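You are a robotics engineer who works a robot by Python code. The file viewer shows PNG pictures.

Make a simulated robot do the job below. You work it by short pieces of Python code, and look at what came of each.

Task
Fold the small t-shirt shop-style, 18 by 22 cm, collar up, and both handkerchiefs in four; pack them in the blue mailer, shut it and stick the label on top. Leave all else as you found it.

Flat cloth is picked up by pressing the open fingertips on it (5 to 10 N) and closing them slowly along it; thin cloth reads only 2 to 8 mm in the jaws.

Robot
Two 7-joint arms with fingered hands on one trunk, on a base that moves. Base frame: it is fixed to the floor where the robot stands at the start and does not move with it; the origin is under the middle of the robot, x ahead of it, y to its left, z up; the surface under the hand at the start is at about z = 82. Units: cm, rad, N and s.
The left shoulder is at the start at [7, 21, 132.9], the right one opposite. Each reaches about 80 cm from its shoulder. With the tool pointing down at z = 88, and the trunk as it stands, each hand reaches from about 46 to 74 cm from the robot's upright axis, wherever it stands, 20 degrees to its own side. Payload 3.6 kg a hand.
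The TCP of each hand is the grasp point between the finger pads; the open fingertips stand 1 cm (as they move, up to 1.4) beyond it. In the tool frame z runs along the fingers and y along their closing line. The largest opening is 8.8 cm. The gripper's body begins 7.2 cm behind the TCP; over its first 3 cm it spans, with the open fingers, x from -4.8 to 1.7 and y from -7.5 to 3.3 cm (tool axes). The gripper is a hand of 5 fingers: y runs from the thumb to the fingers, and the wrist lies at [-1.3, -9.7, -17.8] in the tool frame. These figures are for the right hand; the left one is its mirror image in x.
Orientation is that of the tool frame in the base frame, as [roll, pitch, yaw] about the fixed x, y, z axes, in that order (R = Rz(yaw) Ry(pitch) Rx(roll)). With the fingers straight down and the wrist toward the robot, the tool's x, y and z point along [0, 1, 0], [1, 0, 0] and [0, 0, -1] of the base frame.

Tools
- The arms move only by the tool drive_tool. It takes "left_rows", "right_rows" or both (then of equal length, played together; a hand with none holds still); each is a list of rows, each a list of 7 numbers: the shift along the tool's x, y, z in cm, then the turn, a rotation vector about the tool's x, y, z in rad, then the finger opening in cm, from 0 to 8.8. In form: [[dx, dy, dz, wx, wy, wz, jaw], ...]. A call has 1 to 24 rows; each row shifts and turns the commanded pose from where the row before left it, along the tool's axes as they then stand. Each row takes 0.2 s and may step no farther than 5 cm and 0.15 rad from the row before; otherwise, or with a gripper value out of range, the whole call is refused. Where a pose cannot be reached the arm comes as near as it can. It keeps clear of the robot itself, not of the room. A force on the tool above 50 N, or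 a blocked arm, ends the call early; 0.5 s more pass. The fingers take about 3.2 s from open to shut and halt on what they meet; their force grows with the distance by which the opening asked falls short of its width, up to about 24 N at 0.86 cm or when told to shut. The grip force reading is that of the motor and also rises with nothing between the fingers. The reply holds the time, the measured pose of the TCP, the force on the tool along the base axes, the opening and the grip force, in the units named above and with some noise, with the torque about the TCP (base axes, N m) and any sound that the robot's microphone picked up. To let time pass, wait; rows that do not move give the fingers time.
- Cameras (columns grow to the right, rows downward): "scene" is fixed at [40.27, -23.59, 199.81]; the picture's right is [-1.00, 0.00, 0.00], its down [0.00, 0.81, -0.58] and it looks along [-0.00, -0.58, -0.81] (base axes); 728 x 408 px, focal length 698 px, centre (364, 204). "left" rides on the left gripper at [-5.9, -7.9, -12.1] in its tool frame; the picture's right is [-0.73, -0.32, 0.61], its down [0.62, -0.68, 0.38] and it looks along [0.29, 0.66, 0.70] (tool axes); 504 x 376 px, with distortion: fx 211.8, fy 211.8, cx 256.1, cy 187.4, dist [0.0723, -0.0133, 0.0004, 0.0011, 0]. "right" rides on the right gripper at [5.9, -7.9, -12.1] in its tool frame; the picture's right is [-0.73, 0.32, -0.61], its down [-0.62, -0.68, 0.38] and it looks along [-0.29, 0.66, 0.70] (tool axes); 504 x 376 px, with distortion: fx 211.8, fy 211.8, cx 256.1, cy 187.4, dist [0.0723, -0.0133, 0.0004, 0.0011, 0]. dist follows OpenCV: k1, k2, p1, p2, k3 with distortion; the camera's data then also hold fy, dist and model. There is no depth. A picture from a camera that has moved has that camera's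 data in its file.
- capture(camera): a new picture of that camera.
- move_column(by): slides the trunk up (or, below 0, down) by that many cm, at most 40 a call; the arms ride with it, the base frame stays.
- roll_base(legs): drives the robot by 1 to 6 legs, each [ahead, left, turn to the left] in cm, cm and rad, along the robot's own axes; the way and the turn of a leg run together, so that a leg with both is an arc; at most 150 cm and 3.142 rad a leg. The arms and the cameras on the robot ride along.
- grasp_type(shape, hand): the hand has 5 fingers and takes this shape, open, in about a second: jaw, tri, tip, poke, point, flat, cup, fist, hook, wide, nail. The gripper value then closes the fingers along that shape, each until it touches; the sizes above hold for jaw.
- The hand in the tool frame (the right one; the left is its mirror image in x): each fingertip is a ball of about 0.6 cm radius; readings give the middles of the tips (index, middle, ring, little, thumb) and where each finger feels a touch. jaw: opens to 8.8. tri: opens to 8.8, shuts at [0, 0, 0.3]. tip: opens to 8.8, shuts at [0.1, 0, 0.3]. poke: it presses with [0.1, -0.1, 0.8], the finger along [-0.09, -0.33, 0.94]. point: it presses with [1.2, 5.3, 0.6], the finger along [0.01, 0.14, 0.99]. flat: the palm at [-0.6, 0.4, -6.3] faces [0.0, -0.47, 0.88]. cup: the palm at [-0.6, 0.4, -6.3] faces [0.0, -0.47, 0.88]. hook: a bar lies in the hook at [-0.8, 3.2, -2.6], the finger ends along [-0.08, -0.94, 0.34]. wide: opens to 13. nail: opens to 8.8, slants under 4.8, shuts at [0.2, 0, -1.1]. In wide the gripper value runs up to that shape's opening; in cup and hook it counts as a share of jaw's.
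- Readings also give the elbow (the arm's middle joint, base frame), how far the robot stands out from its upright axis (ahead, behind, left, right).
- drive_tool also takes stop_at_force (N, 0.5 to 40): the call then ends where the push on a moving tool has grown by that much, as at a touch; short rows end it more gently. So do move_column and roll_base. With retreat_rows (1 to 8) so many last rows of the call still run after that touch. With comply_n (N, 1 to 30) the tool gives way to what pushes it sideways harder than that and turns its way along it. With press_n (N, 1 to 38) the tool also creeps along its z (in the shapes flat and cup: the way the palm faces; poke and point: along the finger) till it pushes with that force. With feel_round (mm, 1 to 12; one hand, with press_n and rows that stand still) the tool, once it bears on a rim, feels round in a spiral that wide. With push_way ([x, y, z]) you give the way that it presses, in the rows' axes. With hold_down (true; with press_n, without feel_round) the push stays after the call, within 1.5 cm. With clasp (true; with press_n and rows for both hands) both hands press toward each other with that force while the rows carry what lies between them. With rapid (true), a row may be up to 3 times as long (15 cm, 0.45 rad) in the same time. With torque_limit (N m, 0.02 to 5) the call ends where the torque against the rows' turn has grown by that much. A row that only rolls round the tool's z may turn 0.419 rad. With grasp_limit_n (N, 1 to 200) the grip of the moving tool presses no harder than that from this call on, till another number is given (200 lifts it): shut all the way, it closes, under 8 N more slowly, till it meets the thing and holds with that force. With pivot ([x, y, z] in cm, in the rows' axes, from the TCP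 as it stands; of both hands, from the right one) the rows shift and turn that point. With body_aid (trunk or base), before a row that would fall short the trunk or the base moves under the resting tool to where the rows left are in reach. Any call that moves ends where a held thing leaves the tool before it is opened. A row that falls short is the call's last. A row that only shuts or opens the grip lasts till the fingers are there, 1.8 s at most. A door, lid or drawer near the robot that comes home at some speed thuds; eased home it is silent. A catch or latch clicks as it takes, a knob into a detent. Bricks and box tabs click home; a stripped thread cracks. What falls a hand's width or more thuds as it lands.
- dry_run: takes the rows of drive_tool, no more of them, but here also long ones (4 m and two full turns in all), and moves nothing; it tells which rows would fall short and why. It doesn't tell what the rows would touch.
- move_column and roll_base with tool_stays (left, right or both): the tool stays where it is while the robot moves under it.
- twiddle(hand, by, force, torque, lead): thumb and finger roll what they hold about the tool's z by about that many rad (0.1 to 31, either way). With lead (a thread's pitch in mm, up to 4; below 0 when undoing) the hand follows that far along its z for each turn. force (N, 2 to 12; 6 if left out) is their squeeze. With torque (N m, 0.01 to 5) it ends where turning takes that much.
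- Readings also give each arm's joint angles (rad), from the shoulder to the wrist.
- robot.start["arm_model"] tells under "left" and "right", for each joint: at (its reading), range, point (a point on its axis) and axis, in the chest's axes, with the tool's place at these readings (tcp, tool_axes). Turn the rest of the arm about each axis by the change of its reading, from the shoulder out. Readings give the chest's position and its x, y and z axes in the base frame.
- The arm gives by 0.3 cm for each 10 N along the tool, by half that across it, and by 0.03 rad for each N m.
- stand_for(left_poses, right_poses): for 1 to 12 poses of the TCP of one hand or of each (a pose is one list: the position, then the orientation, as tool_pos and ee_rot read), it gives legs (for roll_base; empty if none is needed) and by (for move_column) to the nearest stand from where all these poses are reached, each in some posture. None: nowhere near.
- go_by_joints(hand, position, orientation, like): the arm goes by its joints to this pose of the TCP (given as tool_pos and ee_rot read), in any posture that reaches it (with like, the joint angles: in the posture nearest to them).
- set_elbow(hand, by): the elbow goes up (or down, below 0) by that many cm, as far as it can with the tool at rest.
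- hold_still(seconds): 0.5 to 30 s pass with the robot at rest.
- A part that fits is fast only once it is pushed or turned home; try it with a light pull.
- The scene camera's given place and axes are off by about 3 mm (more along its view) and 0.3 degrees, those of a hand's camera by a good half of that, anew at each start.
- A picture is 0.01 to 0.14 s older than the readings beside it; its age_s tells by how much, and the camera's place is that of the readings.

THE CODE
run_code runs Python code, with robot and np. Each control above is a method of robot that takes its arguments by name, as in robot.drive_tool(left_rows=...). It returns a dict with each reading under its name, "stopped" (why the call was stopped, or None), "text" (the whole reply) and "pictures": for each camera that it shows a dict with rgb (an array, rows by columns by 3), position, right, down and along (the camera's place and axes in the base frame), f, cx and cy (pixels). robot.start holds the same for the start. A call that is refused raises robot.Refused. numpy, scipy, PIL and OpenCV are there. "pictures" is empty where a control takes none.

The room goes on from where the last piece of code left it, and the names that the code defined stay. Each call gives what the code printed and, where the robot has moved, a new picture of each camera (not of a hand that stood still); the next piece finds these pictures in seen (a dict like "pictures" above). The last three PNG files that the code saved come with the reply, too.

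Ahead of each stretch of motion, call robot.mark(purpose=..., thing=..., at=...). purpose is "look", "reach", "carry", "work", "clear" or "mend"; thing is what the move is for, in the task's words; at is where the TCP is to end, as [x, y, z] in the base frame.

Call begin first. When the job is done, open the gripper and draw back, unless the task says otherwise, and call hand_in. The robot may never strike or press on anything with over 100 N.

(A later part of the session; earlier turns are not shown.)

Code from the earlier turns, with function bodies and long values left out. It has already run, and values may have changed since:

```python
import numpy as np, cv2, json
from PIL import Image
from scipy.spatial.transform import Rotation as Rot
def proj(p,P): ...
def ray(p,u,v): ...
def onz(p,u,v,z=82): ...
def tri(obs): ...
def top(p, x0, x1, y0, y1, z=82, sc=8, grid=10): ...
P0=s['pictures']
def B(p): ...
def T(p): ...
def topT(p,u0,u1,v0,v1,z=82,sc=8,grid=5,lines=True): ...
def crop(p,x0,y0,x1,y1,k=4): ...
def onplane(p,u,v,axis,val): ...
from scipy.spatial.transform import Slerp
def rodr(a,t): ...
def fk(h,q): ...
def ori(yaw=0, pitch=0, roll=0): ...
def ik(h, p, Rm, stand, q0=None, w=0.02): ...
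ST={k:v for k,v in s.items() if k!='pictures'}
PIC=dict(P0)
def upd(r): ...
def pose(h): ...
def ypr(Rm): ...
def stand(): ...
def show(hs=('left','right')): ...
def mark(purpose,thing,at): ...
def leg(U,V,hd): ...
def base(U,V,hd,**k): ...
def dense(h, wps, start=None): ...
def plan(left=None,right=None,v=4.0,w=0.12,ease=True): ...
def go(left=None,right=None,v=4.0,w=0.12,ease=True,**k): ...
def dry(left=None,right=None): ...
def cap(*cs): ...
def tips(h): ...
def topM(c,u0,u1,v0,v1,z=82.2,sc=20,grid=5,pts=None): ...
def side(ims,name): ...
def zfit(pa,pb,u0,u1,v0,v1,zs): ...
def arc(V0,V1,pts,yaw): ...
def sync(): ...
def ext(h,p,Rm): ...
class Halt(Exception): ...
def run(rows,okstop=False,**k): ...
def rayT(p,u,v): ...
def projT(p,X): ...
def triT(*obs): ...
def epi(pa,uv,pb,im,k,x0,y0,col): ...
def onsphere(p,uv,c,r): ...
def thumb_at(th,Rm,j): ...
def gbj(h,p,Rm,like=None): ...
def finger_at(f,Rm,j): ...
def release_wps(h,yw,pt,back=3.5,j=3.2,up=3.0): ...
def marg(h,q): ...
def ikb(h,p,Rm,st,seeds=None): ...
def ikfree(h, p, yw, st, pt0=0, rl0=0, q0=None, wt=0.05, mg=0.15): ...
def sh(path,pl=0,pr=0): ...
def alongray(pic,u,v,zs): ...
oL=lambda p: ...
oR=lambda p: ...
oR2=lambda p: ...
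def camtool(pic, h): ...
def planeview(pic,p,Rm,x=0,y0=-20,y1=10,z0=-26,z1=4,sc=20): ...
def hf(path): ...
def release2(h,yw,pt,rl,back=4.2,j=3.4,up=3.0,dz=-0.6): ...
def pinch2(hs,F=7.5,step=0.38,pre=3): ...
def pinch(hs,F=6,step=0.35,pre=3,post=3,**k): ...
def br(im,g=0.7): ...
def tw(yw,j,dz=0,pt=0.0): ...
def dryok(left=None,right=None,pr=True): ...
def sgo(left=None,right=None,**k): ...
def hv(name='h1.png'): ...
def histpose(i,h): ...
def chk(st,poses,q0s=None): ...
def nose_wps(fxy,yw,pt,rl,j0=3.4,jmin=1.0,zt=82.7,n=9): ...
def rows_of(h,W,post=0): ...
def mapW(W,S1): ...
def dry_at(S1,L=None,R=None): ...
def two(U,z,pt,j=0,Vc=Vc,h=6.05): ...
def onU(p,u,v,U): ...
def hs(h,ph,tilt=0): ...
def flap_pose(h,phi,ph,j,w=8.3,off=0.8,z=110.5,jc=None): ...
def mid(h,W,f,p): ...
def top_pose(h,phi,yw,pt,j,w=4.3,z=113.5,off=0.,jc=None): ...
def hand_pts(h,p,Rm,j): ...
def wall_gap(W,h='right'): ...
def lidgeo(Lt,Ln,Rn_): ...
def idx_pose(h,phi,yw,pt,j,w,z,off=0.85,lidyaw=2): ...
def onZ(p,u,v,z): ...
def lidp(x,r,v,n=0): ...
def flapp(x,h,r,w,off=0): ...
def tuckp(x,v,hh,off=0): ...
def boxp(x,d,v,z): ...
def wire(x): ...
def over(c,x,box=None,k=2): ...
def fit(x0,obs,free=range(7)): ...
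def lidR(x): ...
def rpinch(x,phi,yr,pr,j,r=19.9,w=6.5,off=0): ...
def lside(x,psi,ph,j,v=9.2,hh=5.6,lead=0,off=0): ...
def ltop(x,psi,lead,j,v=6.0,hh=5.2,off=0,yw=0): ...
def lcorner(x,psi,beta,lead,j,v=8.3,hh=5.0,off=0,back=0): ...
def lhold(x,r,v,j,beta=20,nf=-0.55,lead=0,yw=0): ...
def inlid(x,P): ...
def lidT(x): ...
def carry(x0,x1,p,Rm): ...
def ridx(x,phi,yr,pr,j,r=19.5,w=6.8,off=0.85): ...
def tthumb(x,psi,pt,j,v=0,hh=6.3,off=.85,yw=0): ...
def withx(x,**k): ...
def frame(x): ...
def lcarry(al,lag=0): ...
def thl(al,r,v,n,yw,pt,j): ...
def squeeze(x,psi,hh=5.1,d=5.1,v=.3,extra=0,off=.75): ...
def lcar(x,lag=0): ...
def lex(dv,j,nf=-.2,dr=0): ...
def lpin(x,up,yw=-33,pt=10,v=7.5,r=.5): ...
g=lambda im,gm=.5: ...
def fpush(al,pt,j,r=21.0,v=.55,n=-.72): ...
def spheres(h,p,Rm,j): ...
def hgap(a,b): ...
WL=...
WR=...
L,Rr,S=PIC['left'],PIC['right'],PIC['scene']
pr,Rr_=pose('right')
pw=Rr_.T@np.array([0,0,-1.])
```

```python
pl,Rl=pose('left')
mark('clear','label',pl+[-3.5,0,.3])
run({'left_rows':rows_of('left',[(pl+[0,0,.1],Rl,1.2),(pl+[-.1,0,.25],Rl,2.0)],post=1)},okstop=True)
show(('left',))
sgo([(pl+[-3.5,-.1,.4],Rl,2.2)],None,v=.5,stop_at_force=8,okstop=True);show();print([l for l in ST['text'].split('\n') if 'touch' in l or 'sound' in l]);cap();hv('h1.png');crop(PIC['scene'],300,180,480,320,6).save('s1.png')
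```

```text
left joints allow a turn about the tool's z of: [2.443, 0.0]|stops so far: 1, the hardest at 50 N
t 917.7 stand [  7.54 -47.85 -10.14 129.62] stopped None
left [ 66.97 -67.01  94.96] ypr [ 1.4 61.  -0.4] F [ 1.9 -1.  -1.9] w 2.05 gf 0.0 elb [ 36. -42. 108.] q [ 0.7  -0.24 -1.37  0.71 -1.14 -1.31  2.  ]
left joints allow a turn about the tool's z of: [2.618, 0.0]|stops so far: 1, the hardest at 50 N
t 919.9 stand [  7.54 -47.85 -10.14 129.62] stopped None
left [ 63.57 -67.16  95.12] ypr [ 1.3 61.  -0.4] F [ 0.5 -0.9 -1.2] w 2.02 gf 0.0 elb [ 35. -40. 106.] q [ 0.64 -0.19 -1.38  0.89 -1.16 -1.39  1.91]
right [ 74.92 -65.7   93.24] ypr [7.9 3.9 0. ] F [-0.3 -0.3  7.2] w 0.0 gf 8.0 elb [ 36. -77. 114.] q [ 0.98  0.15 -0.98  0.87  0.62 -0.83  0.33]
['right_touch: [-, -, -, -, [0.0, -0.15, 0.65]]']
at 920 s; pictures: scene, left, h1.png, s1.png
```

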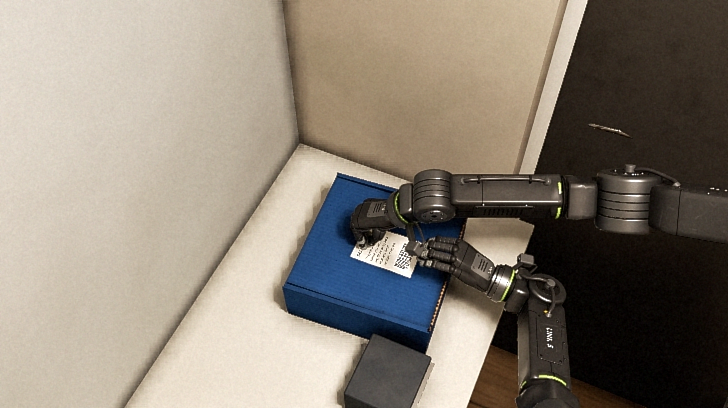

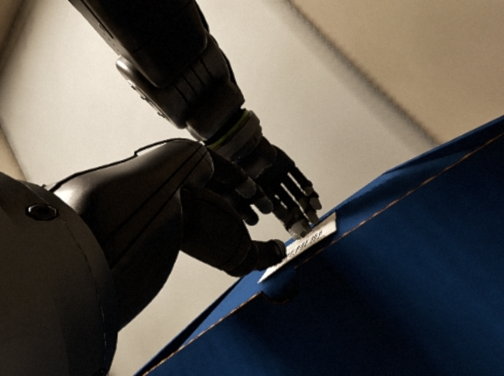

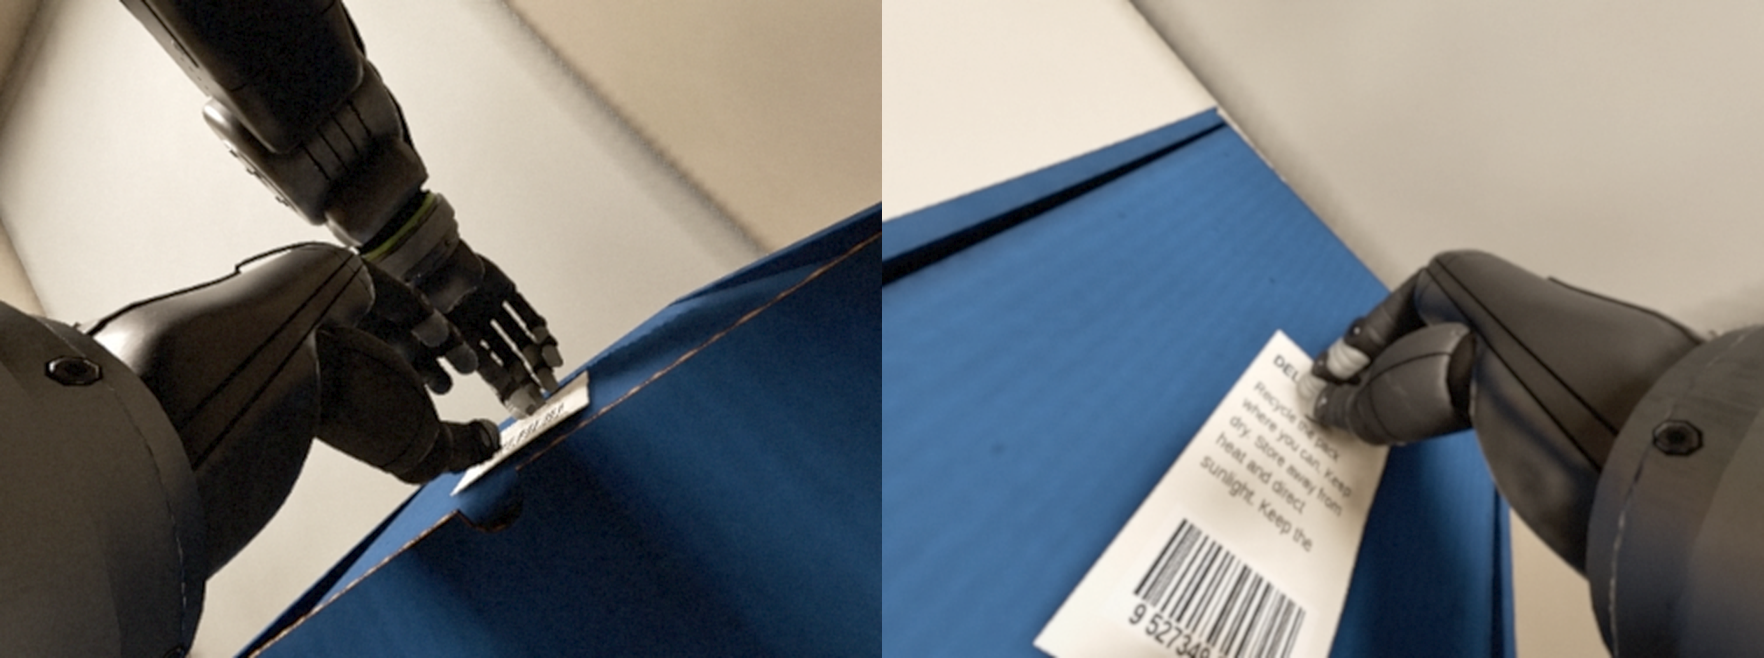

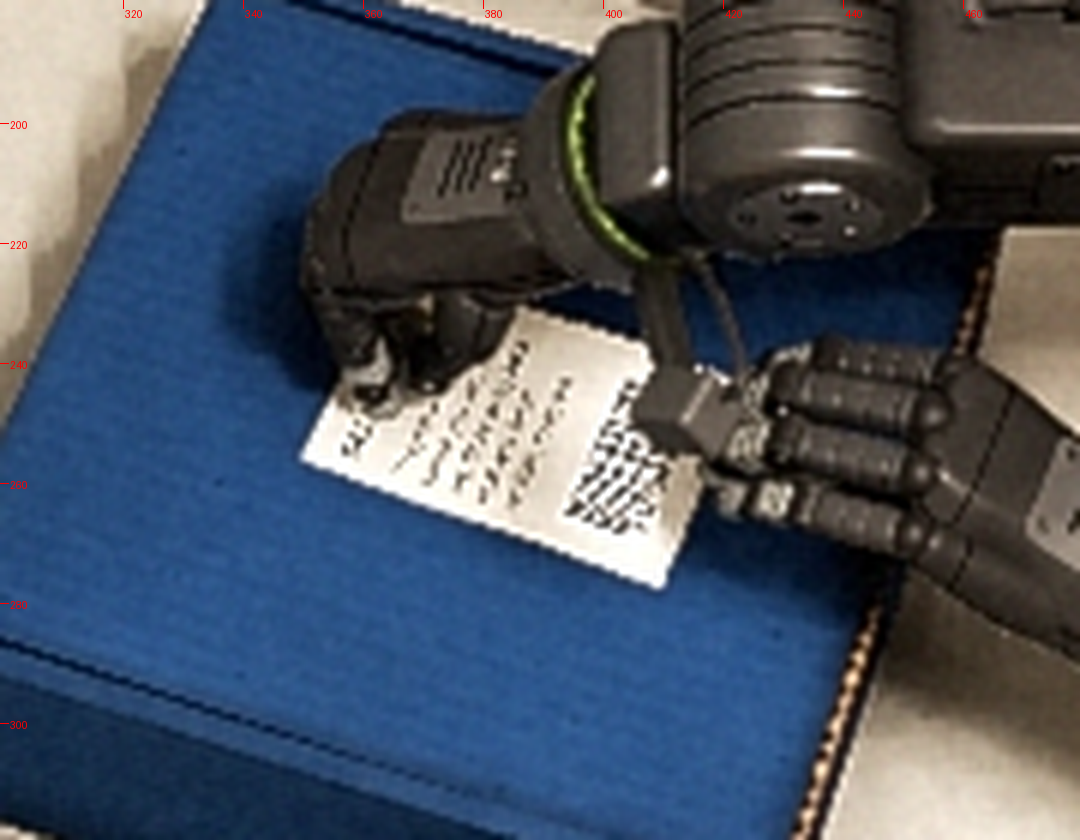

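```python
L,Rr,S=PIC['left'],PIC['right'],PIC['scene']
g(crop(Rr,0,40,300,376,3),.7).save('a.png')
print('rim',[onZ(Rr,u,v,92.3) for u,v in((2,125),(100,91),(190,62),(2,146),(100,104))])
print('nearL',triT((Rr,87,367),(L,257,282)),triT((Rr,87,367),(S,410,277)),'nearR',onZ(L,336,236,91.7),'farL',triT((Rr,227,188.5),(S,349,255.7)),'farR',onZ(L,336,212,92.1))
```

```text
rim [array([ 70.2, -53.3,  92.3]), array([ 75.2, -52.8,  92.3]), array([ 85.1, -52.2,  92.3]), array([ 69.5, -54.2,  92.3]), array([ 74.5, -53.6,  92.3])]
nearL (array([ 65.58, -63.06,  92.16]), [0.01, 0.01]) (array([ 65.22, -63.38,  91.27]), [0.4, 0.4]) nearR [ 65.9 -70.5  91.7] farL (array([ 76.35, -62.45,  92.67]), [0.21, 0.21]) farR [ 81.3 -70.   92.1]
at 920 s; pictures: a.png
```

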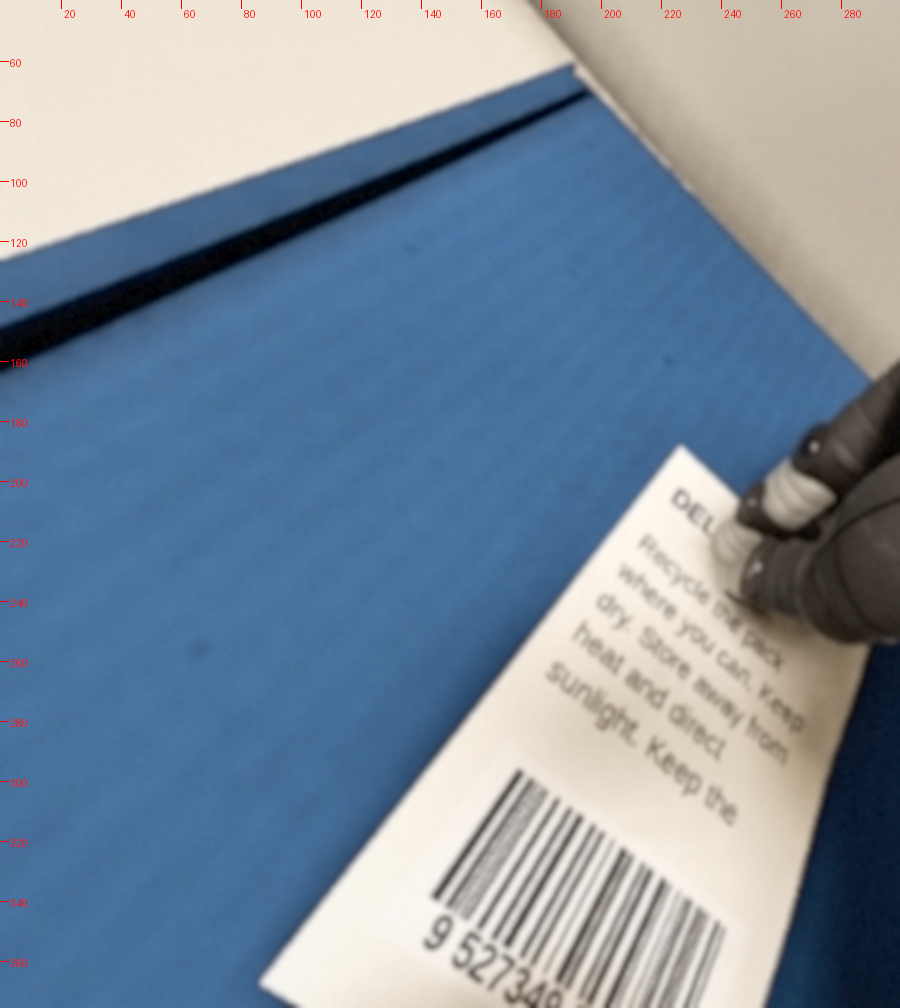

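```python
A=(np.array([62.3,-54.85,94.2]),ori(-62,14),0)
WL=[(np.array([59.5,-63.5,96.2]),ori(-10,56),1.2),(np.array([58.5,-55.5,96.8]),ori(-36,38),0),(A[0]+[-.6,.4,1.2],ori(-58,18),0),A]
rw=(*pose('right'),0)
rows=plan(left=WL)['left_rows'];p,Rm=pose('left');gs=[]
for r_ in rows:
    p=p+Rm@np.array(r_[:3]);Rm=Rm@Rot.from_rotvec(r_[3:6]).as_matrix();gs.append(float(hgap((p,Rm,r_[6]),rw)[0]))
print(gs);chk(stand(),{'left':[w[:2] for w in WL]})
print([hgap(A,(np.array([U,V,93.]),ori(18,5),0))[0] for U,V in((76,-63.6),(71,-63.8),(66.3,-64))])
mark('reach','blue mailer',A[0])
sgo(WL,None,v=[2.5,3,2,1],w=0.13)
pl,Rl=pose('left');pw=Rl.T@np.array([0,0,-1.])
mark('work','blue mailer',A[0]-[0,0,1])
run({'left_rows':rows_of('left',[(A[0]-[0,0,.6],Rl,0)],post=7)},press_n=12,push_way=[float(v) for v in pw],hold_down=True,okstop=True)
show();print([l for l in ST['text'].split('\n') if 'touch' in l or 'sound' in l]);print(tips('left').round(1));cap();hv('h1.png')
```

```text
[3.7, 4.6, 4.9, 5.1, 5.7, 6.2, 6.5, 6.3, 5.8, 5.3, 4.9, 4.2, 3.9]
l [ 60. -64.  96.] e 0.0 q [ 0.22 -0.04 -0.9   1.43 -1.47 -0.9   1.58] mg 0.36 2 elb [ 26. -33. 100.] wr [ 40. -59.  98.]
l [ 58. -56.  97.] e 0.0 q [ 0.09  0.26 -0.58  1.92 -0.09 -0.56  0.37] mg 0.6 4 elb [ 24. -23. 100.] wr [ 44. -44. 105.]
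l [ 62. -54.  95.] e 0.0 q [ 0.45  0.38 -0.63  1.69  0.77 -0.88 -0.24] mg 0.53 6 elb [ 34. -21. 104.] wr [ 55. -41. 109.]
l [ 62. -55.  94.] e 0.0 q [ 0.53  0.37 -0.68  1.58  0.86 -0.92 -0.32] mg 0.49 6 elb [ 36. -22. 105.] wr [ 57. -42. 109.]
[np.float64(3.6), np.float64(2.5), np.float64(4.8)]
left joints allow a turn about the tool's z of: [1.92, -3.142]|stops so far: 1, the hardest at 50 N
left joints allow a turn about the tool's z of: [1.92, -2.793]|stops so far: 1, the hardest at 50 N
t 926.1 stand [  7.54 -47.85 -10.14 129.65] stopped None
left [ 62.15 -54.72  93.56] ypr [-61.9  13.9  -0.2] F [-3.5  2.2 12.1] w 0.0 gf 7.9 elb [ 47. -19. 124.] q [ 1.39  0.58 -2.    1.59  0.65 -0.23  0.85]
right [ 74.82 -65.54  93.24] ypr [ 7.9  3.8 -0.1] F [-1.8 -0.6  6.2] w 0.0 gf 7.5 elb [ 36. -77. 114.] q [ 0.98  0.14 -0.98  0.85  0.62 -0.82  0.32]
['left_touch: [-, -, -, -, [-0.11, -0.09, 0.52]]', 'right_touch: [-, -, -, -, [-0.01, -0.19, 0.59]]']
[[ 62.  -55.3  93.2]
 [ 63.1 -54.5  93.3]
 [ 64.3 -53.8  93.7]
 [ 65.4 -53.1  94.6]
 [ 62.2 -54.7  93.4]]
at 926 s; pictures: scene, left, h1.png
```

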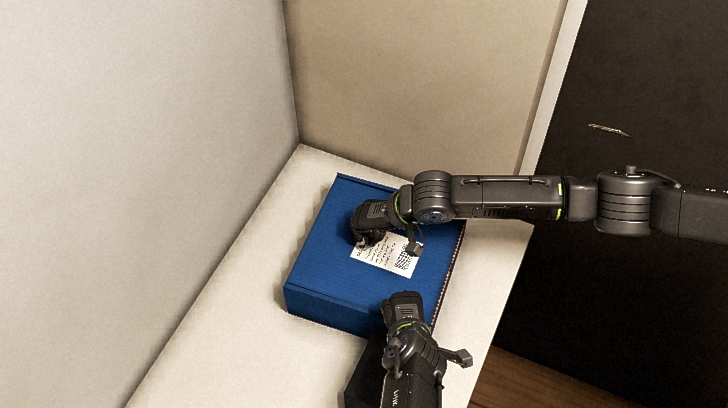

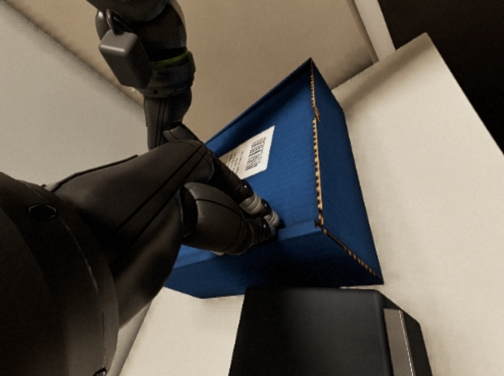

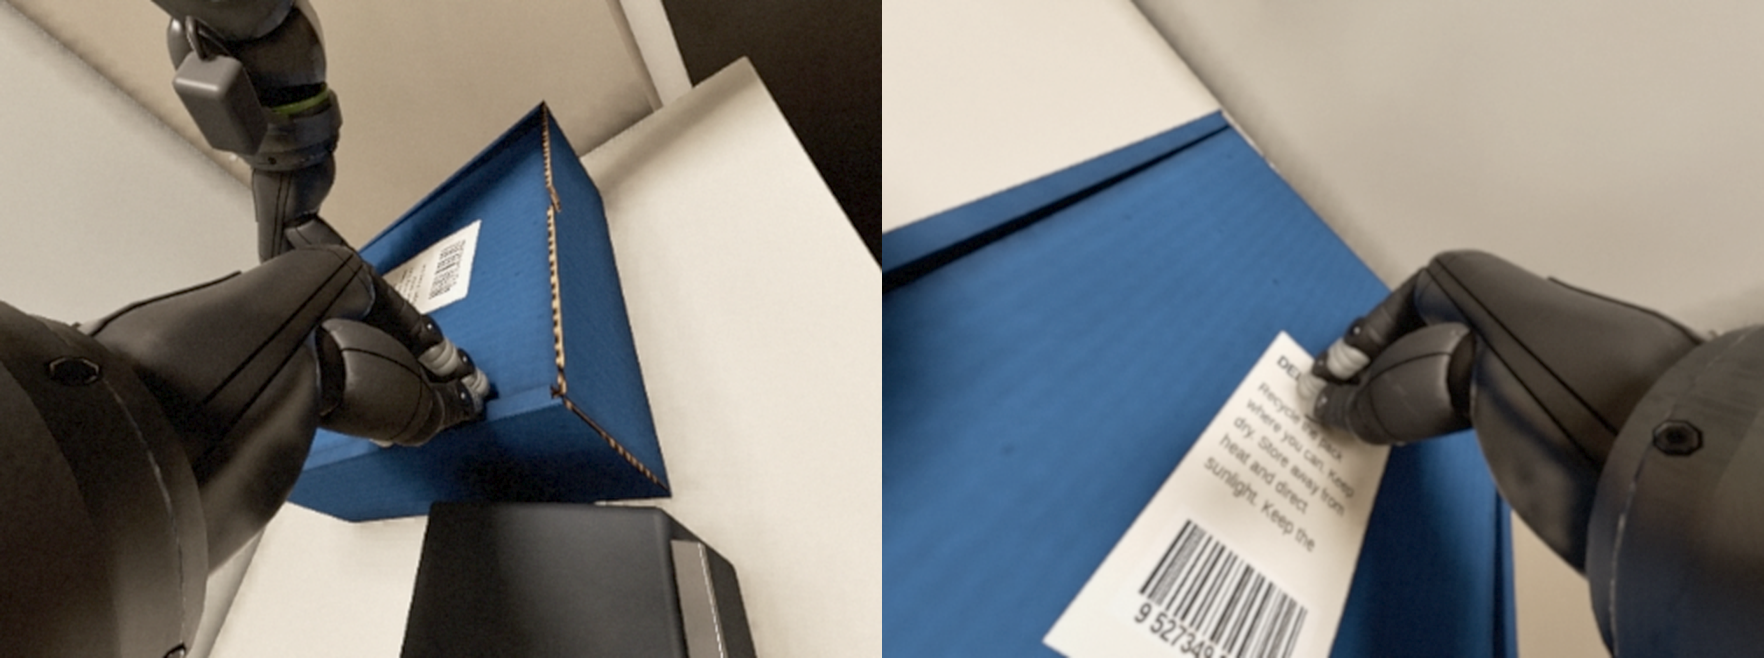

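```python
def rub(pts,R1,step=1.15,N=7):
    p,Rm=pose('right');z0,U0=p[2],p[0];P=[p]
    for U,V in pts:
        q=np.array([U,V,z0+.033*(U-U0)]);n=max(1,int(np.ceil(np.linalg.norm(q-P[-1])/step)));P+=list(np.linspace(P[-1],q,n+1)[1:])
    sl=Slerp([0,1],Rot.from_matrix([Rm,R1]));W=[(q,sl(min(1,(i+1)/7)).as_matrix(),0) for i,q in enumerate(P[1:])]
    assert len(W)<=24,len(W)
    pw=R1.T@np.array([0,0,-1.])
    mark('work','label',W[-1][0])
    return run({'right_rows':rows_of('right',W)},press_n=N,push_way=[float(v) for v in pw],okstop=True)
rub([(66.7,-65.8),(66.6,-63.7),(76.0,-63.2)],ori(17,5))
show();print([l for l in ST['text'].split('\n') if 'touch' in l or 'sound' in l]);print(tips('right').round(1));cap();hv('h1.png');crop(PIC['scene'],260,150,520,408,4).save('s1.png')
```

```text
right joints allow a turn about the tool's z of: [0.873, -0.175]|stops so far: 1, the hardest at 50 N
t 930.5 stand [  7.54 -47.84 -10.14 129.65] stopped None
left [ 62.33 -54.83  93.41] ypr [-61.9  14.1   0.2] F [ 0.5  0.6 11.6] w 0.0 gf 7.7 elb [ 47. -19. 123.] q [ 1.38  0.58 -2.    1.58  0.64 -0.23  0.85]
right [ 75.91 -63.19  93.3 ] ypr [16.9  4.9 -0. ] F [-4.6  0.2  9.5] w 0.0 gf 8.6 elb [ 38. -75. 115.] q [ 1.02  0.07 -0.96  0.7   0.79 -0.74  0.03]
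['left_touch: [-, [0.62, 0.0, 0.57], -, -, -]', 'right_touch: [-, -, -, -, [0.1, -0.28, 0.68]]']
[[ 76.2 -62.5  92.9]
 [ 76.4 -64.   93. ]
 [ 76.7 -65.3  93.4]
 [ 77.2 -66.4  94.3]
 [ 75.7 -63.3  93.1]]
at 931 s; pictures: scene, right, h1.png, s1.png
```

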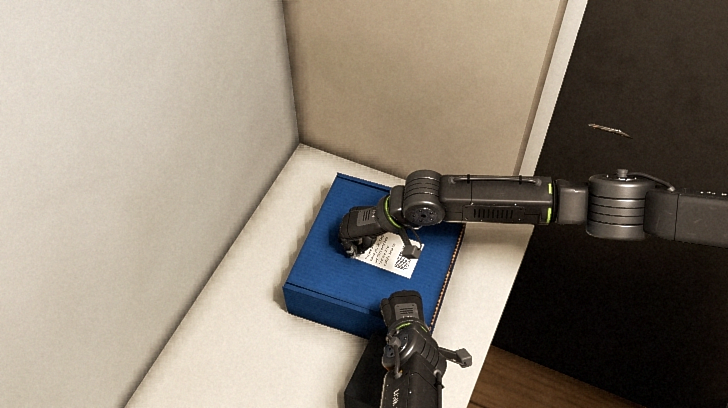

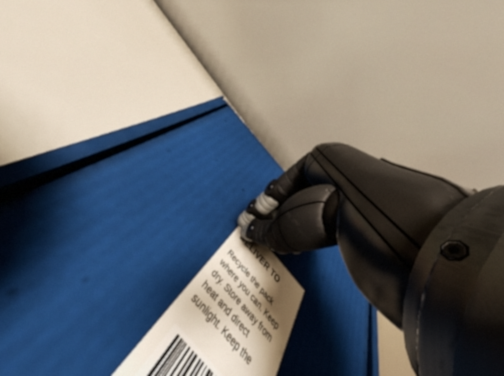

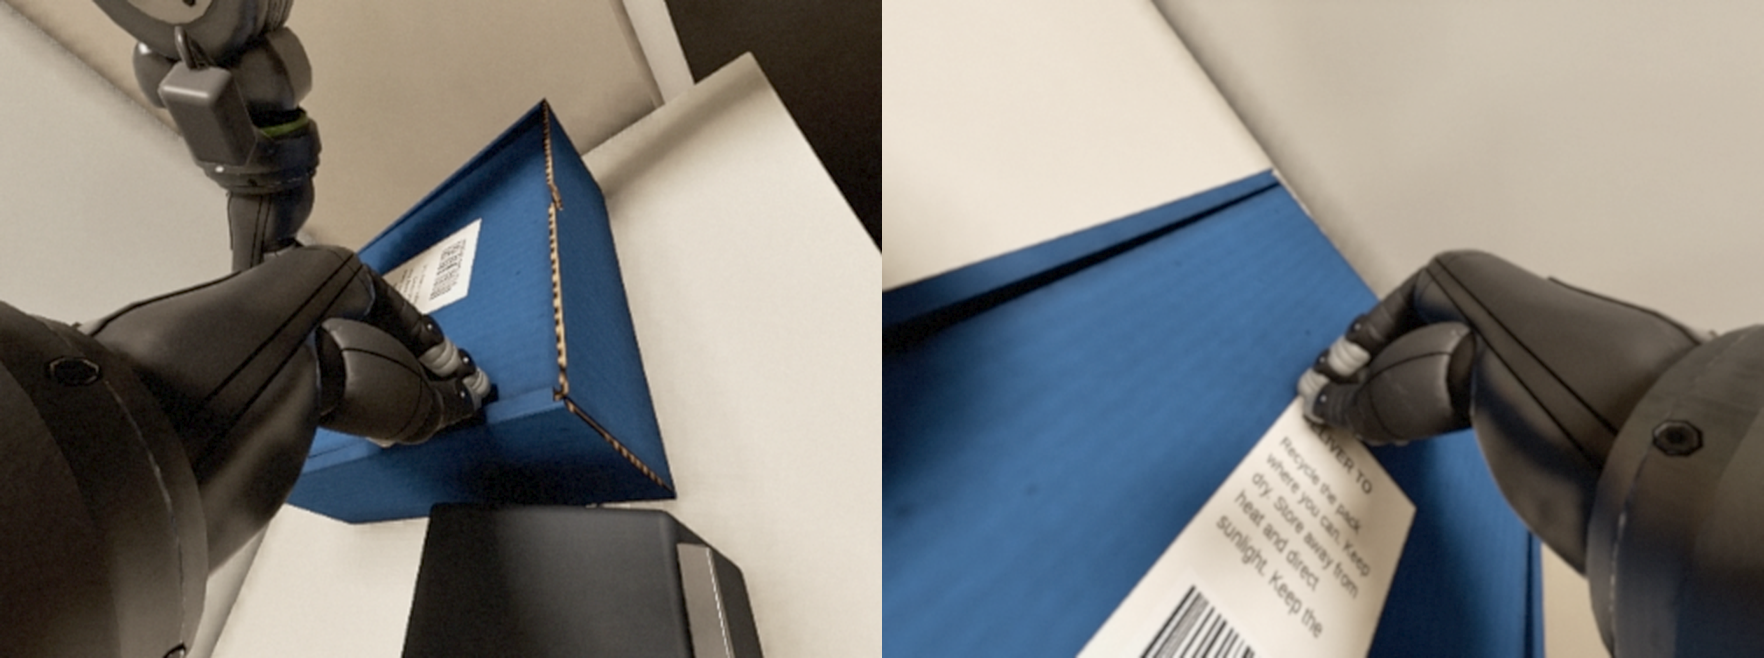

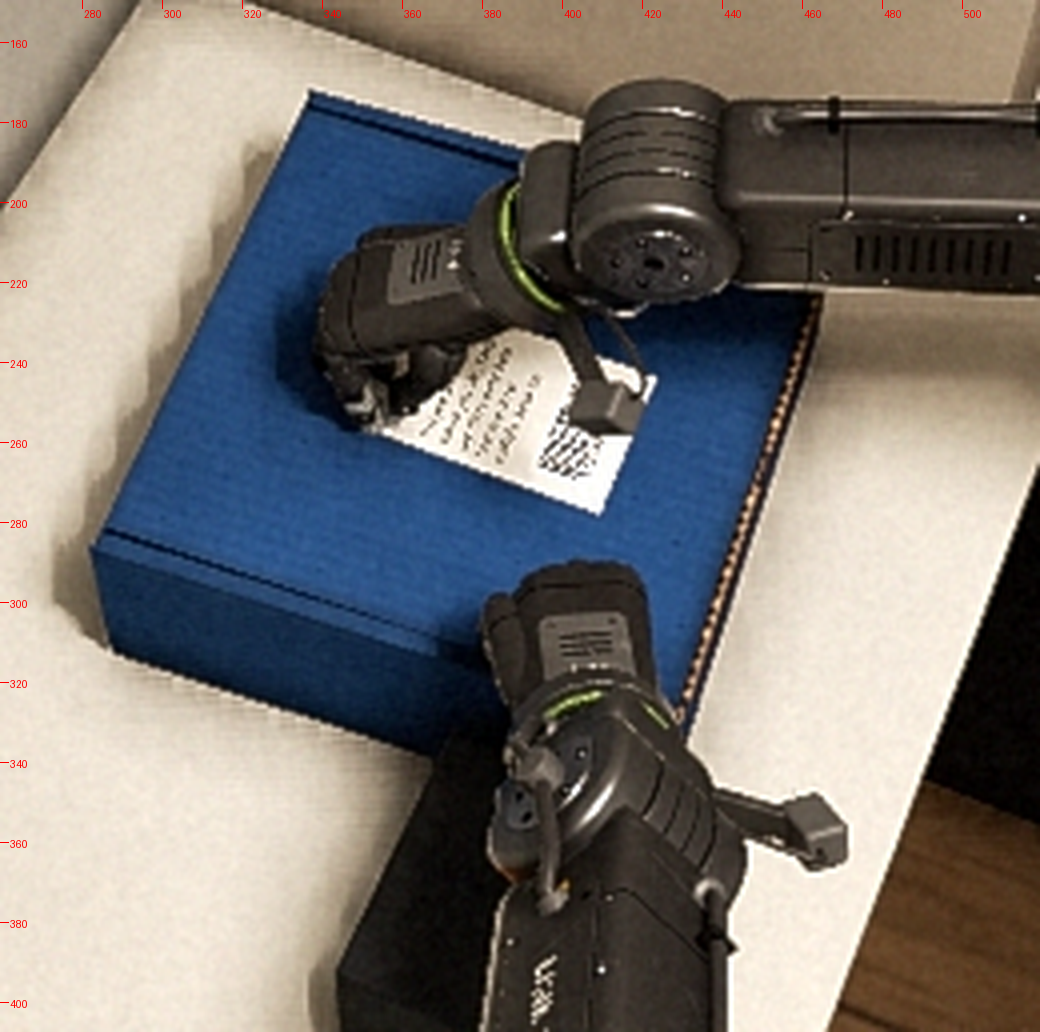

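```python
rub([(76.2,-69.3),(66.5,-69.7),(66.5,-67.8),(74.2,-67.6)],ori(12,5),step=1.2)
show();print([l for l in ST['text'].split('\n') if 'touch' in l or 'sound' in l]);cap();hv('h1.png')
```

```text
right joints allow a turn about the tool's z of: [1.222, -0.524]|stops so far: 1, the hardest at 50 N
t 936.0 stand [  7.54 -47.84 -10.14 129.65] stopped None
left [ 62.33 -54.83  93.4 ] ypr [-61.9  14.1   0.2] F [ 0.7  0.1 11.5] w 0.0 gf 7.9 elb [ 47. -19. 123.] q [ 1.38  0.58 -2.    1.58  0.64 -0.23  0.85]
right [ 74.22 -67.59  93.28] ypr [12.3  5.3  0.2] F [-4.6  0.1  9.6] w 0.0 gf 7.8 elb [ 35. -79. 113.] q [ 0.94  0.21 -0.91  0.92  0.69 -0.81  0.16]
['left_touch: [-, [0.64, -0.01, 0.62], -, -, -]', 'right_touch: [-, -, -, -, [0.09, -0.47, 0.76]]']
at 936 s; pictures: scene, right, h1.png
```

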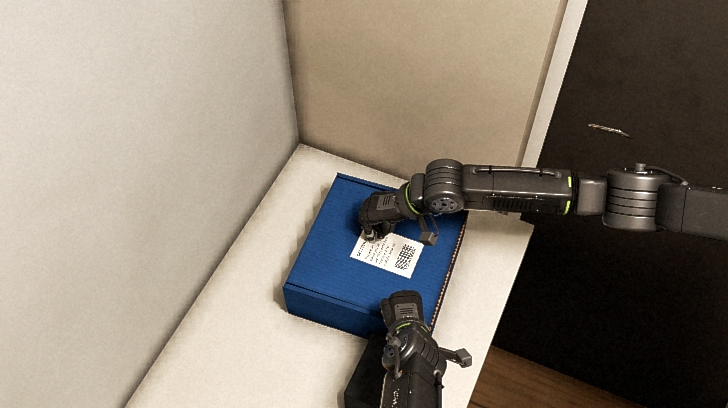

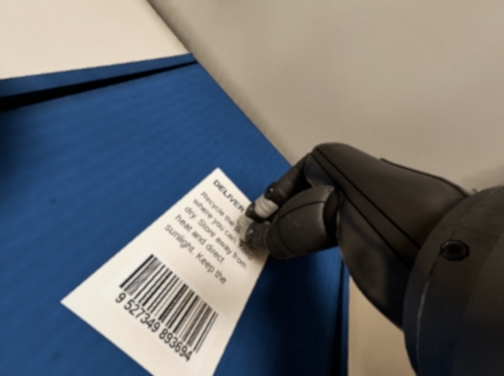

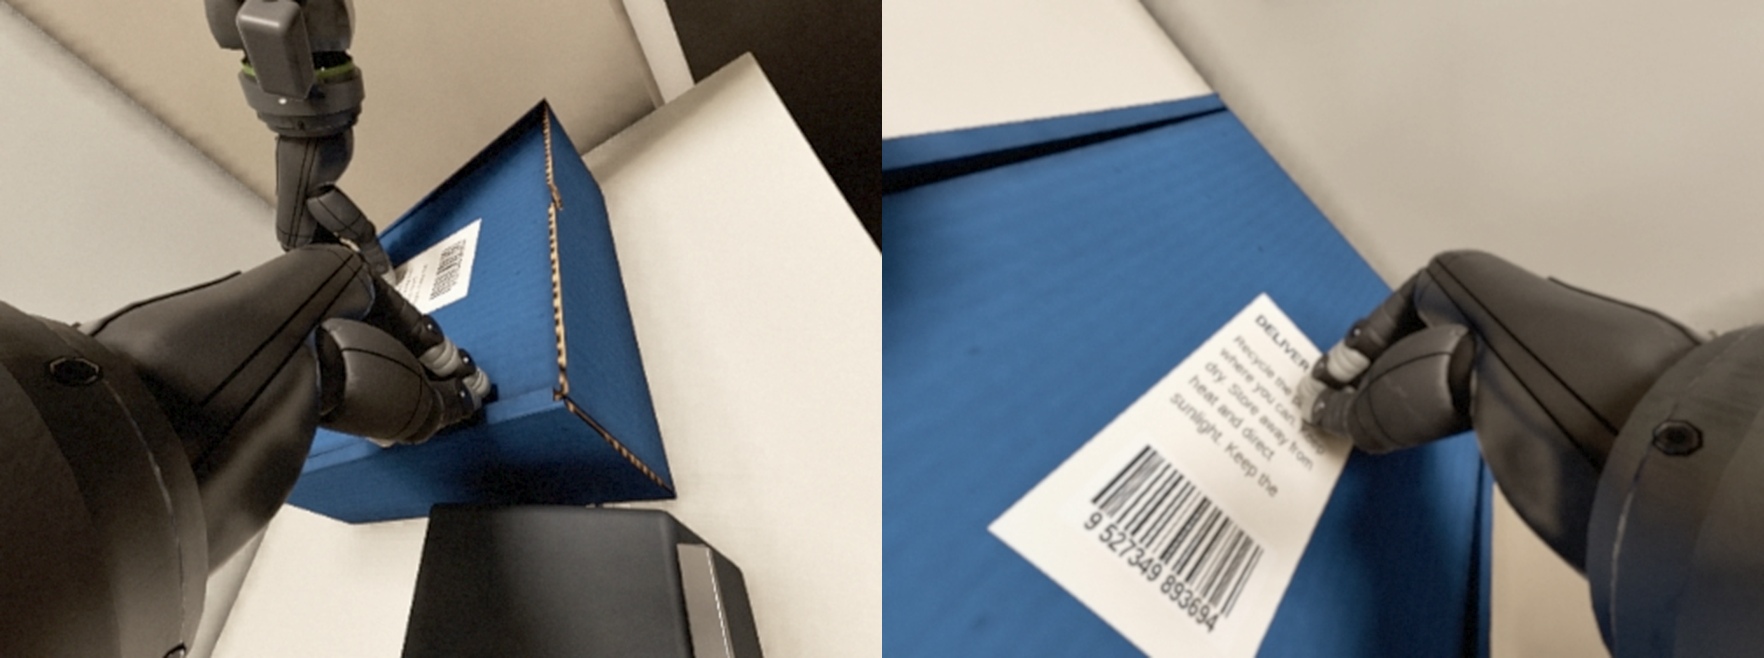

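```python
pl,Rl=pose('left');pr,Rr_=pose('right')
WL=[(pl+[0,0,3.2],Rl,.8),(np.array([56,-46,102.5]),ori(-42,26),4.5),(np.array([47,-37,106.]),ori(-22,38),8.8)]
WR=[(pr+[-.3,0,3.2],Rr_,.8),(np.array([62,-67.5,103.5]),ori(7,22),4.5),(np.array([48,-67,106.]),ori(0,38),8.8)]
mark('clear','blue mailer',WR[-1][0])
sgo(WL,WR,v=[1.6,3,3],w=0.1)
upd(robot.hold_still(seconds=2));show();cap();hv('h1.png')
side([Image.fromarray(P0['scene']['rgb']),Image.fromarray(PIC['scene']['rgb'])],'a.png');crop(PIC['scene'],260,150,520,408,4).save('s1.png')
```

```text
DRY: ['left hand would fall short: row 3 (row 3: joint 4 at its end (1 is at the shoulder); short by 5.7 cm and 0.175 rad; the last pose is in reach with the trunk moved by 5.0 cm; with body_aid the robot looks for a place from which the rows are in reach)']
Traceback (most recent call last):
  File "code285", line 5, in <module>
    sgo(WL,WR,v=[1.6,3,3],w=0.1)
    ~~~^^^^^^^^^^^^^^^^^^^^^^^^^
  File "code156", line 11, in sgo
    if not dryok(left,right): raise Halt('dry run falls short')
                              ^^^^^^^^^^^^^^^^^^^^^^^^^^^^^^^^^
Halt: dry run falls short
at 936 s; pictures: scene
```

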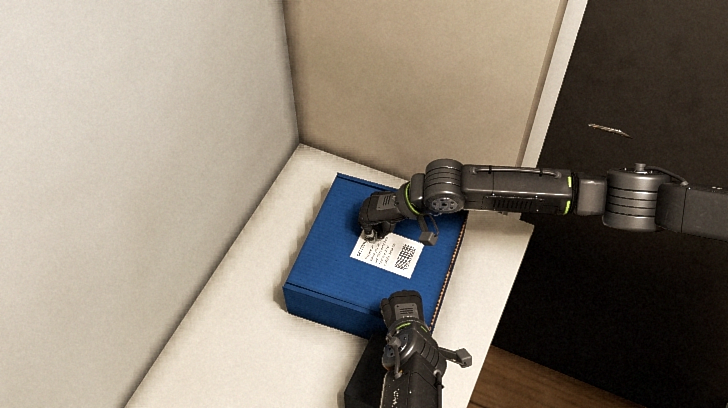

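```python
WL=[(pl+[0,0,3.2],Rl,.8),(np.array([58,-45,101.5]),ori(-42,26),4.5),(np.array([55,-33,103.]),ori(-18,40),8.8)]
WR=[(pr+[-.3,0,3.2],Rr_,.8),(np.array([62,-67.5,103]),ori(7,22),4.5),(np.array([50,-67,104.5]),ori(0,38),8.8)]
mark('clear','blue mailer',WR[-1][0])
sgo(WL,WR,v=[1.6,2.6,2.4],w=0.1)
upd(robot.hold_still(seconds=2));show();cap();hv('h1.png')
side([Image.fromarray(P0['scene']['rgb']),Image.fromarray(PIC['scene']['rgb'])],'a.png');crop(PIC['scene'],260,150,520,408,4).save('s1.png')
```

```text
left joints allow a turn about the tool's z of: [0.873, -0.524]|right joints allow a turn about the tool's z of: [1.047, -4.887]|stops so far: 1, the hardest at 50 N
t 942.5 stand [  7.54 -47.84 -10.14 129.67] stopped None
left [ 55.11 -32.98 102.46] ypr [-17.8  39.6  -0.3] F [-0.3 -0.7 -1.3] w 8.25 gf 0.0 elb [ 29.  -1. 122.] q [ 0.59  1.36 -1.39  2.38 -0.7  -0.97  1.86]
right [ 50.15 -67.07 104.02] ypr [ 0.1 37.7 -0.3] F [-0.7  0.3 -0.3] w 8.14 gf 0.3 elb [ 12. -89. 105.] q [ 0.09  0.7  -0.73  2.4  -0.43 -1.04  1.  ]
at 944 s; pictures: scene, right, left, h1.png, a.png, s1.png
```

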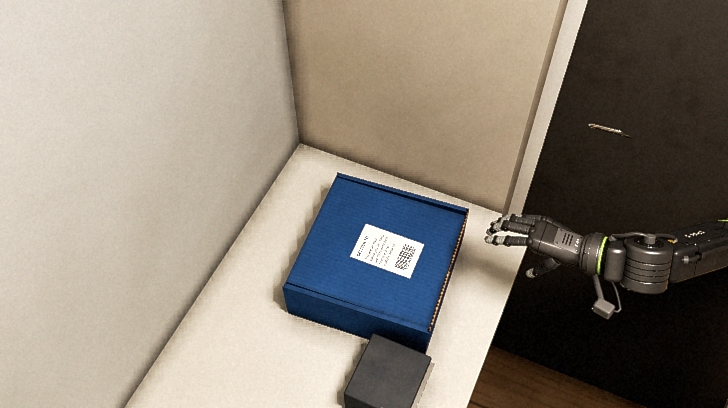

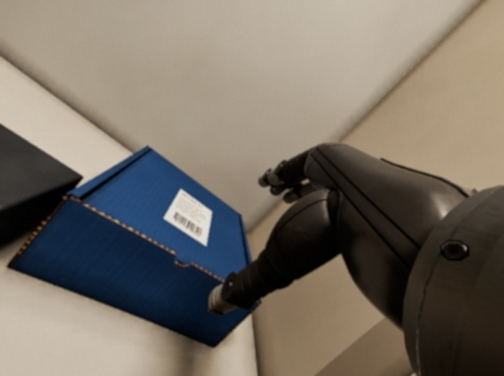

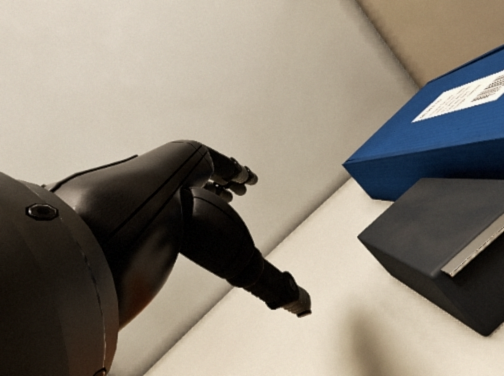

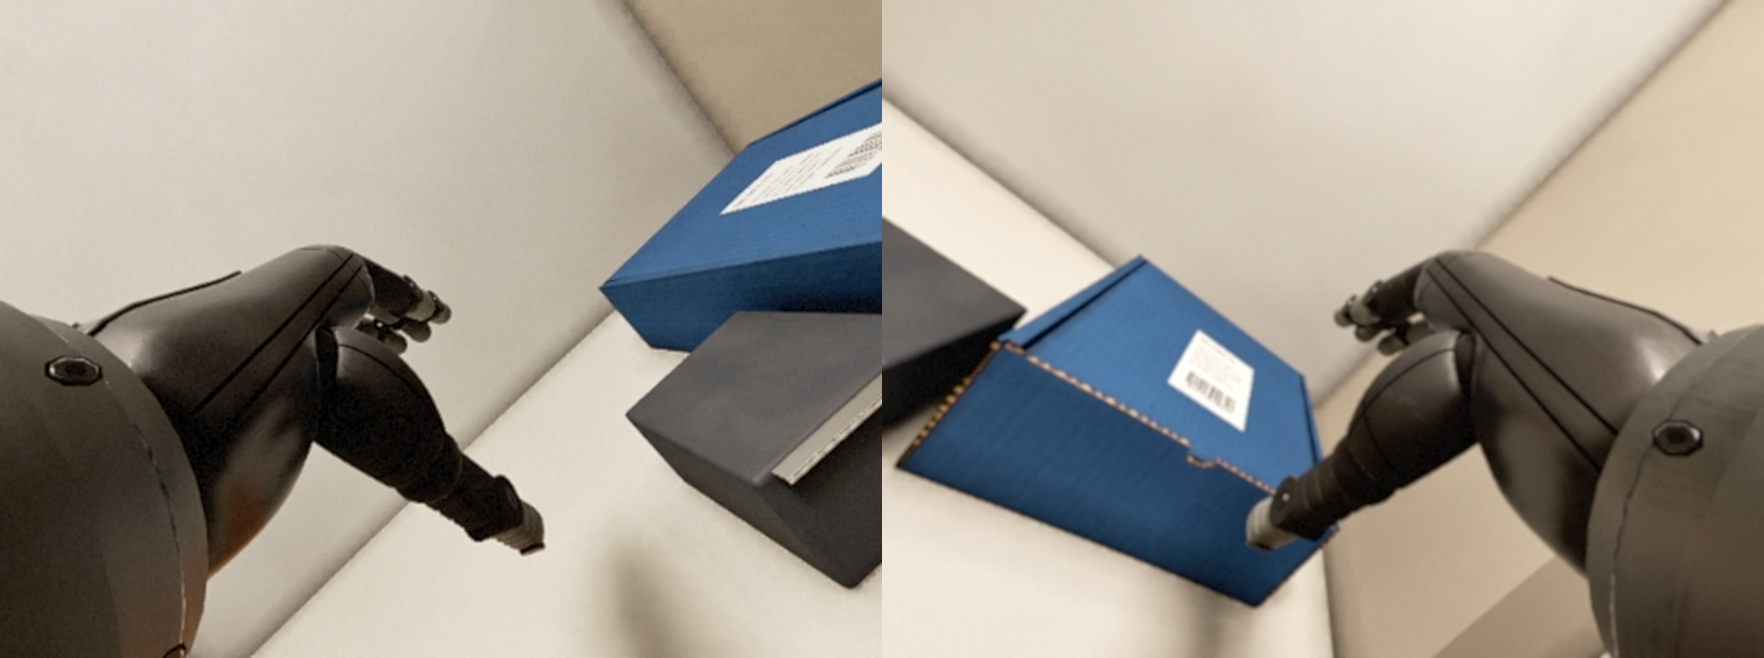

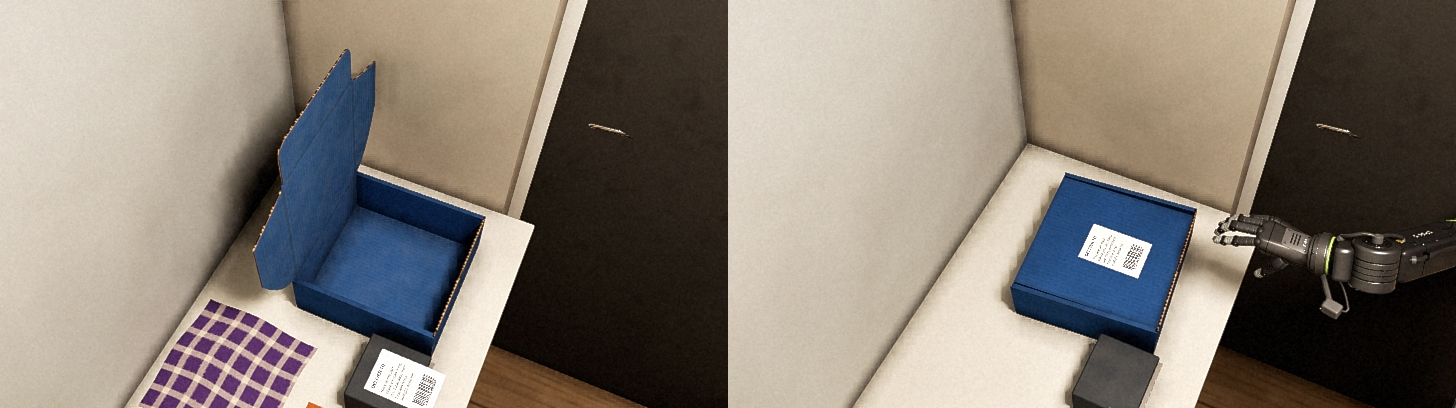

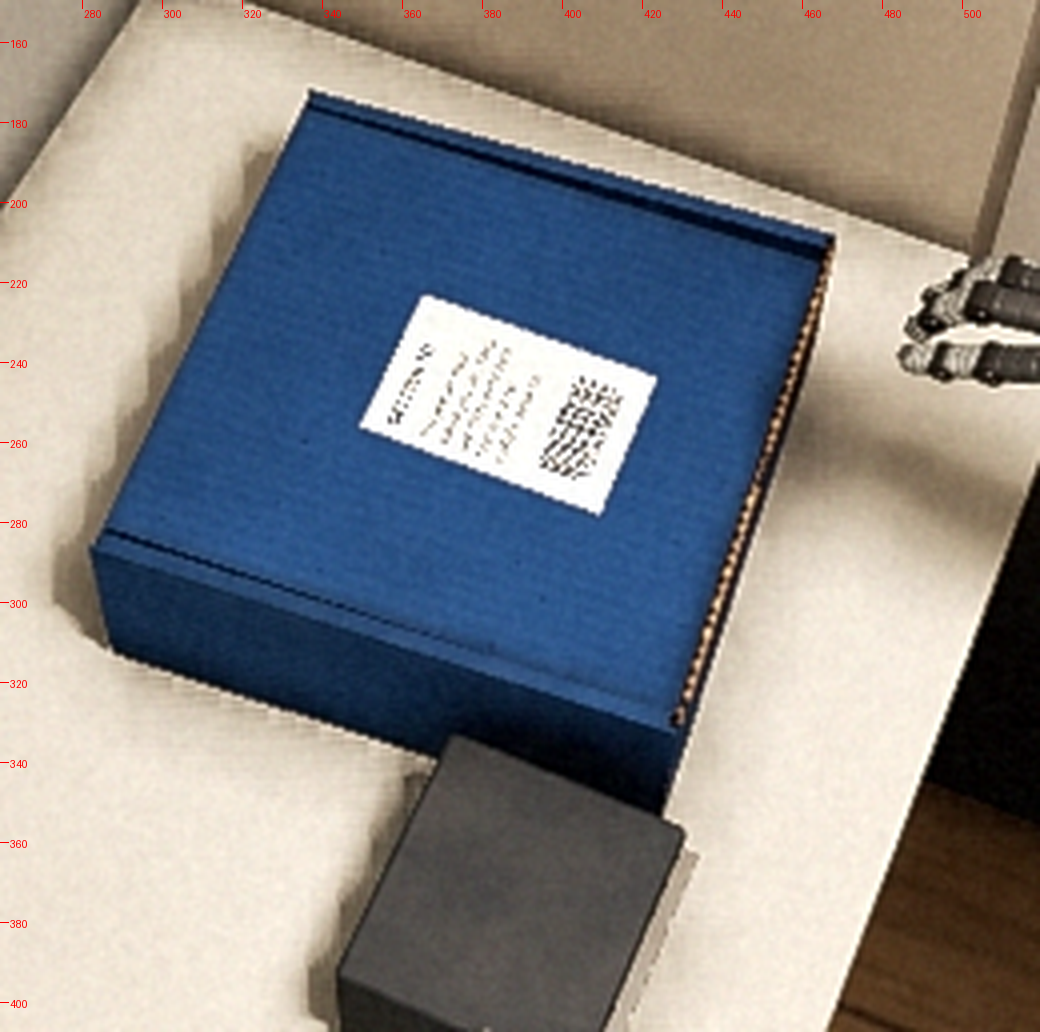

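```python
S0,S=P0['scene'],PIC['scene']
a=np.array([onZ(S0,u,v,92.2) for u,v in((293.5,282),(485.5,217),(434,335))]);b=np.array([onZ(S,u,v,92.2) for u,v in((282,286),(468,209),(428.5,332))])
print(a,b,'centre shift',((b[0]+b[1])-(a[0]+a[1]))/2,'yaw',[np.degrees(np.arctan2(*(c[0]-c[2])[[1,0]])).round(1) for c in(a,b)])
side([crop(S0,335,325,445,408,6),crop(S,335,325,445,408,6)],'a.png')
```

```text
[[ 82.9 -53.5  92.2]
 [ 56.8 -80.8  92.2]
 [ 56.8 -54.5  92.2]] [[ 84.3 -52.   92.2]
 [ 60.4 -81.2  92.2]
 [ 57.8 -54.6  92.2]] centre shift [2.5  0.55 0.  ] yaw [np.float64(2.2), np.float64(5.6)]
at 944 s; pictures: a.png
```

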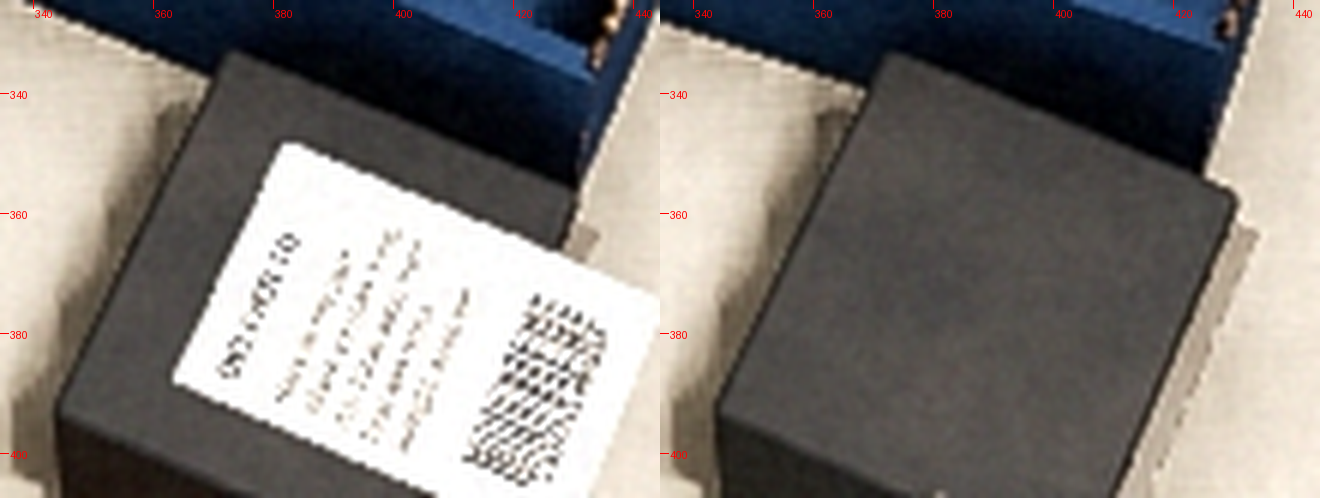

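Request:
hand_in()

```text
Handed in.
```

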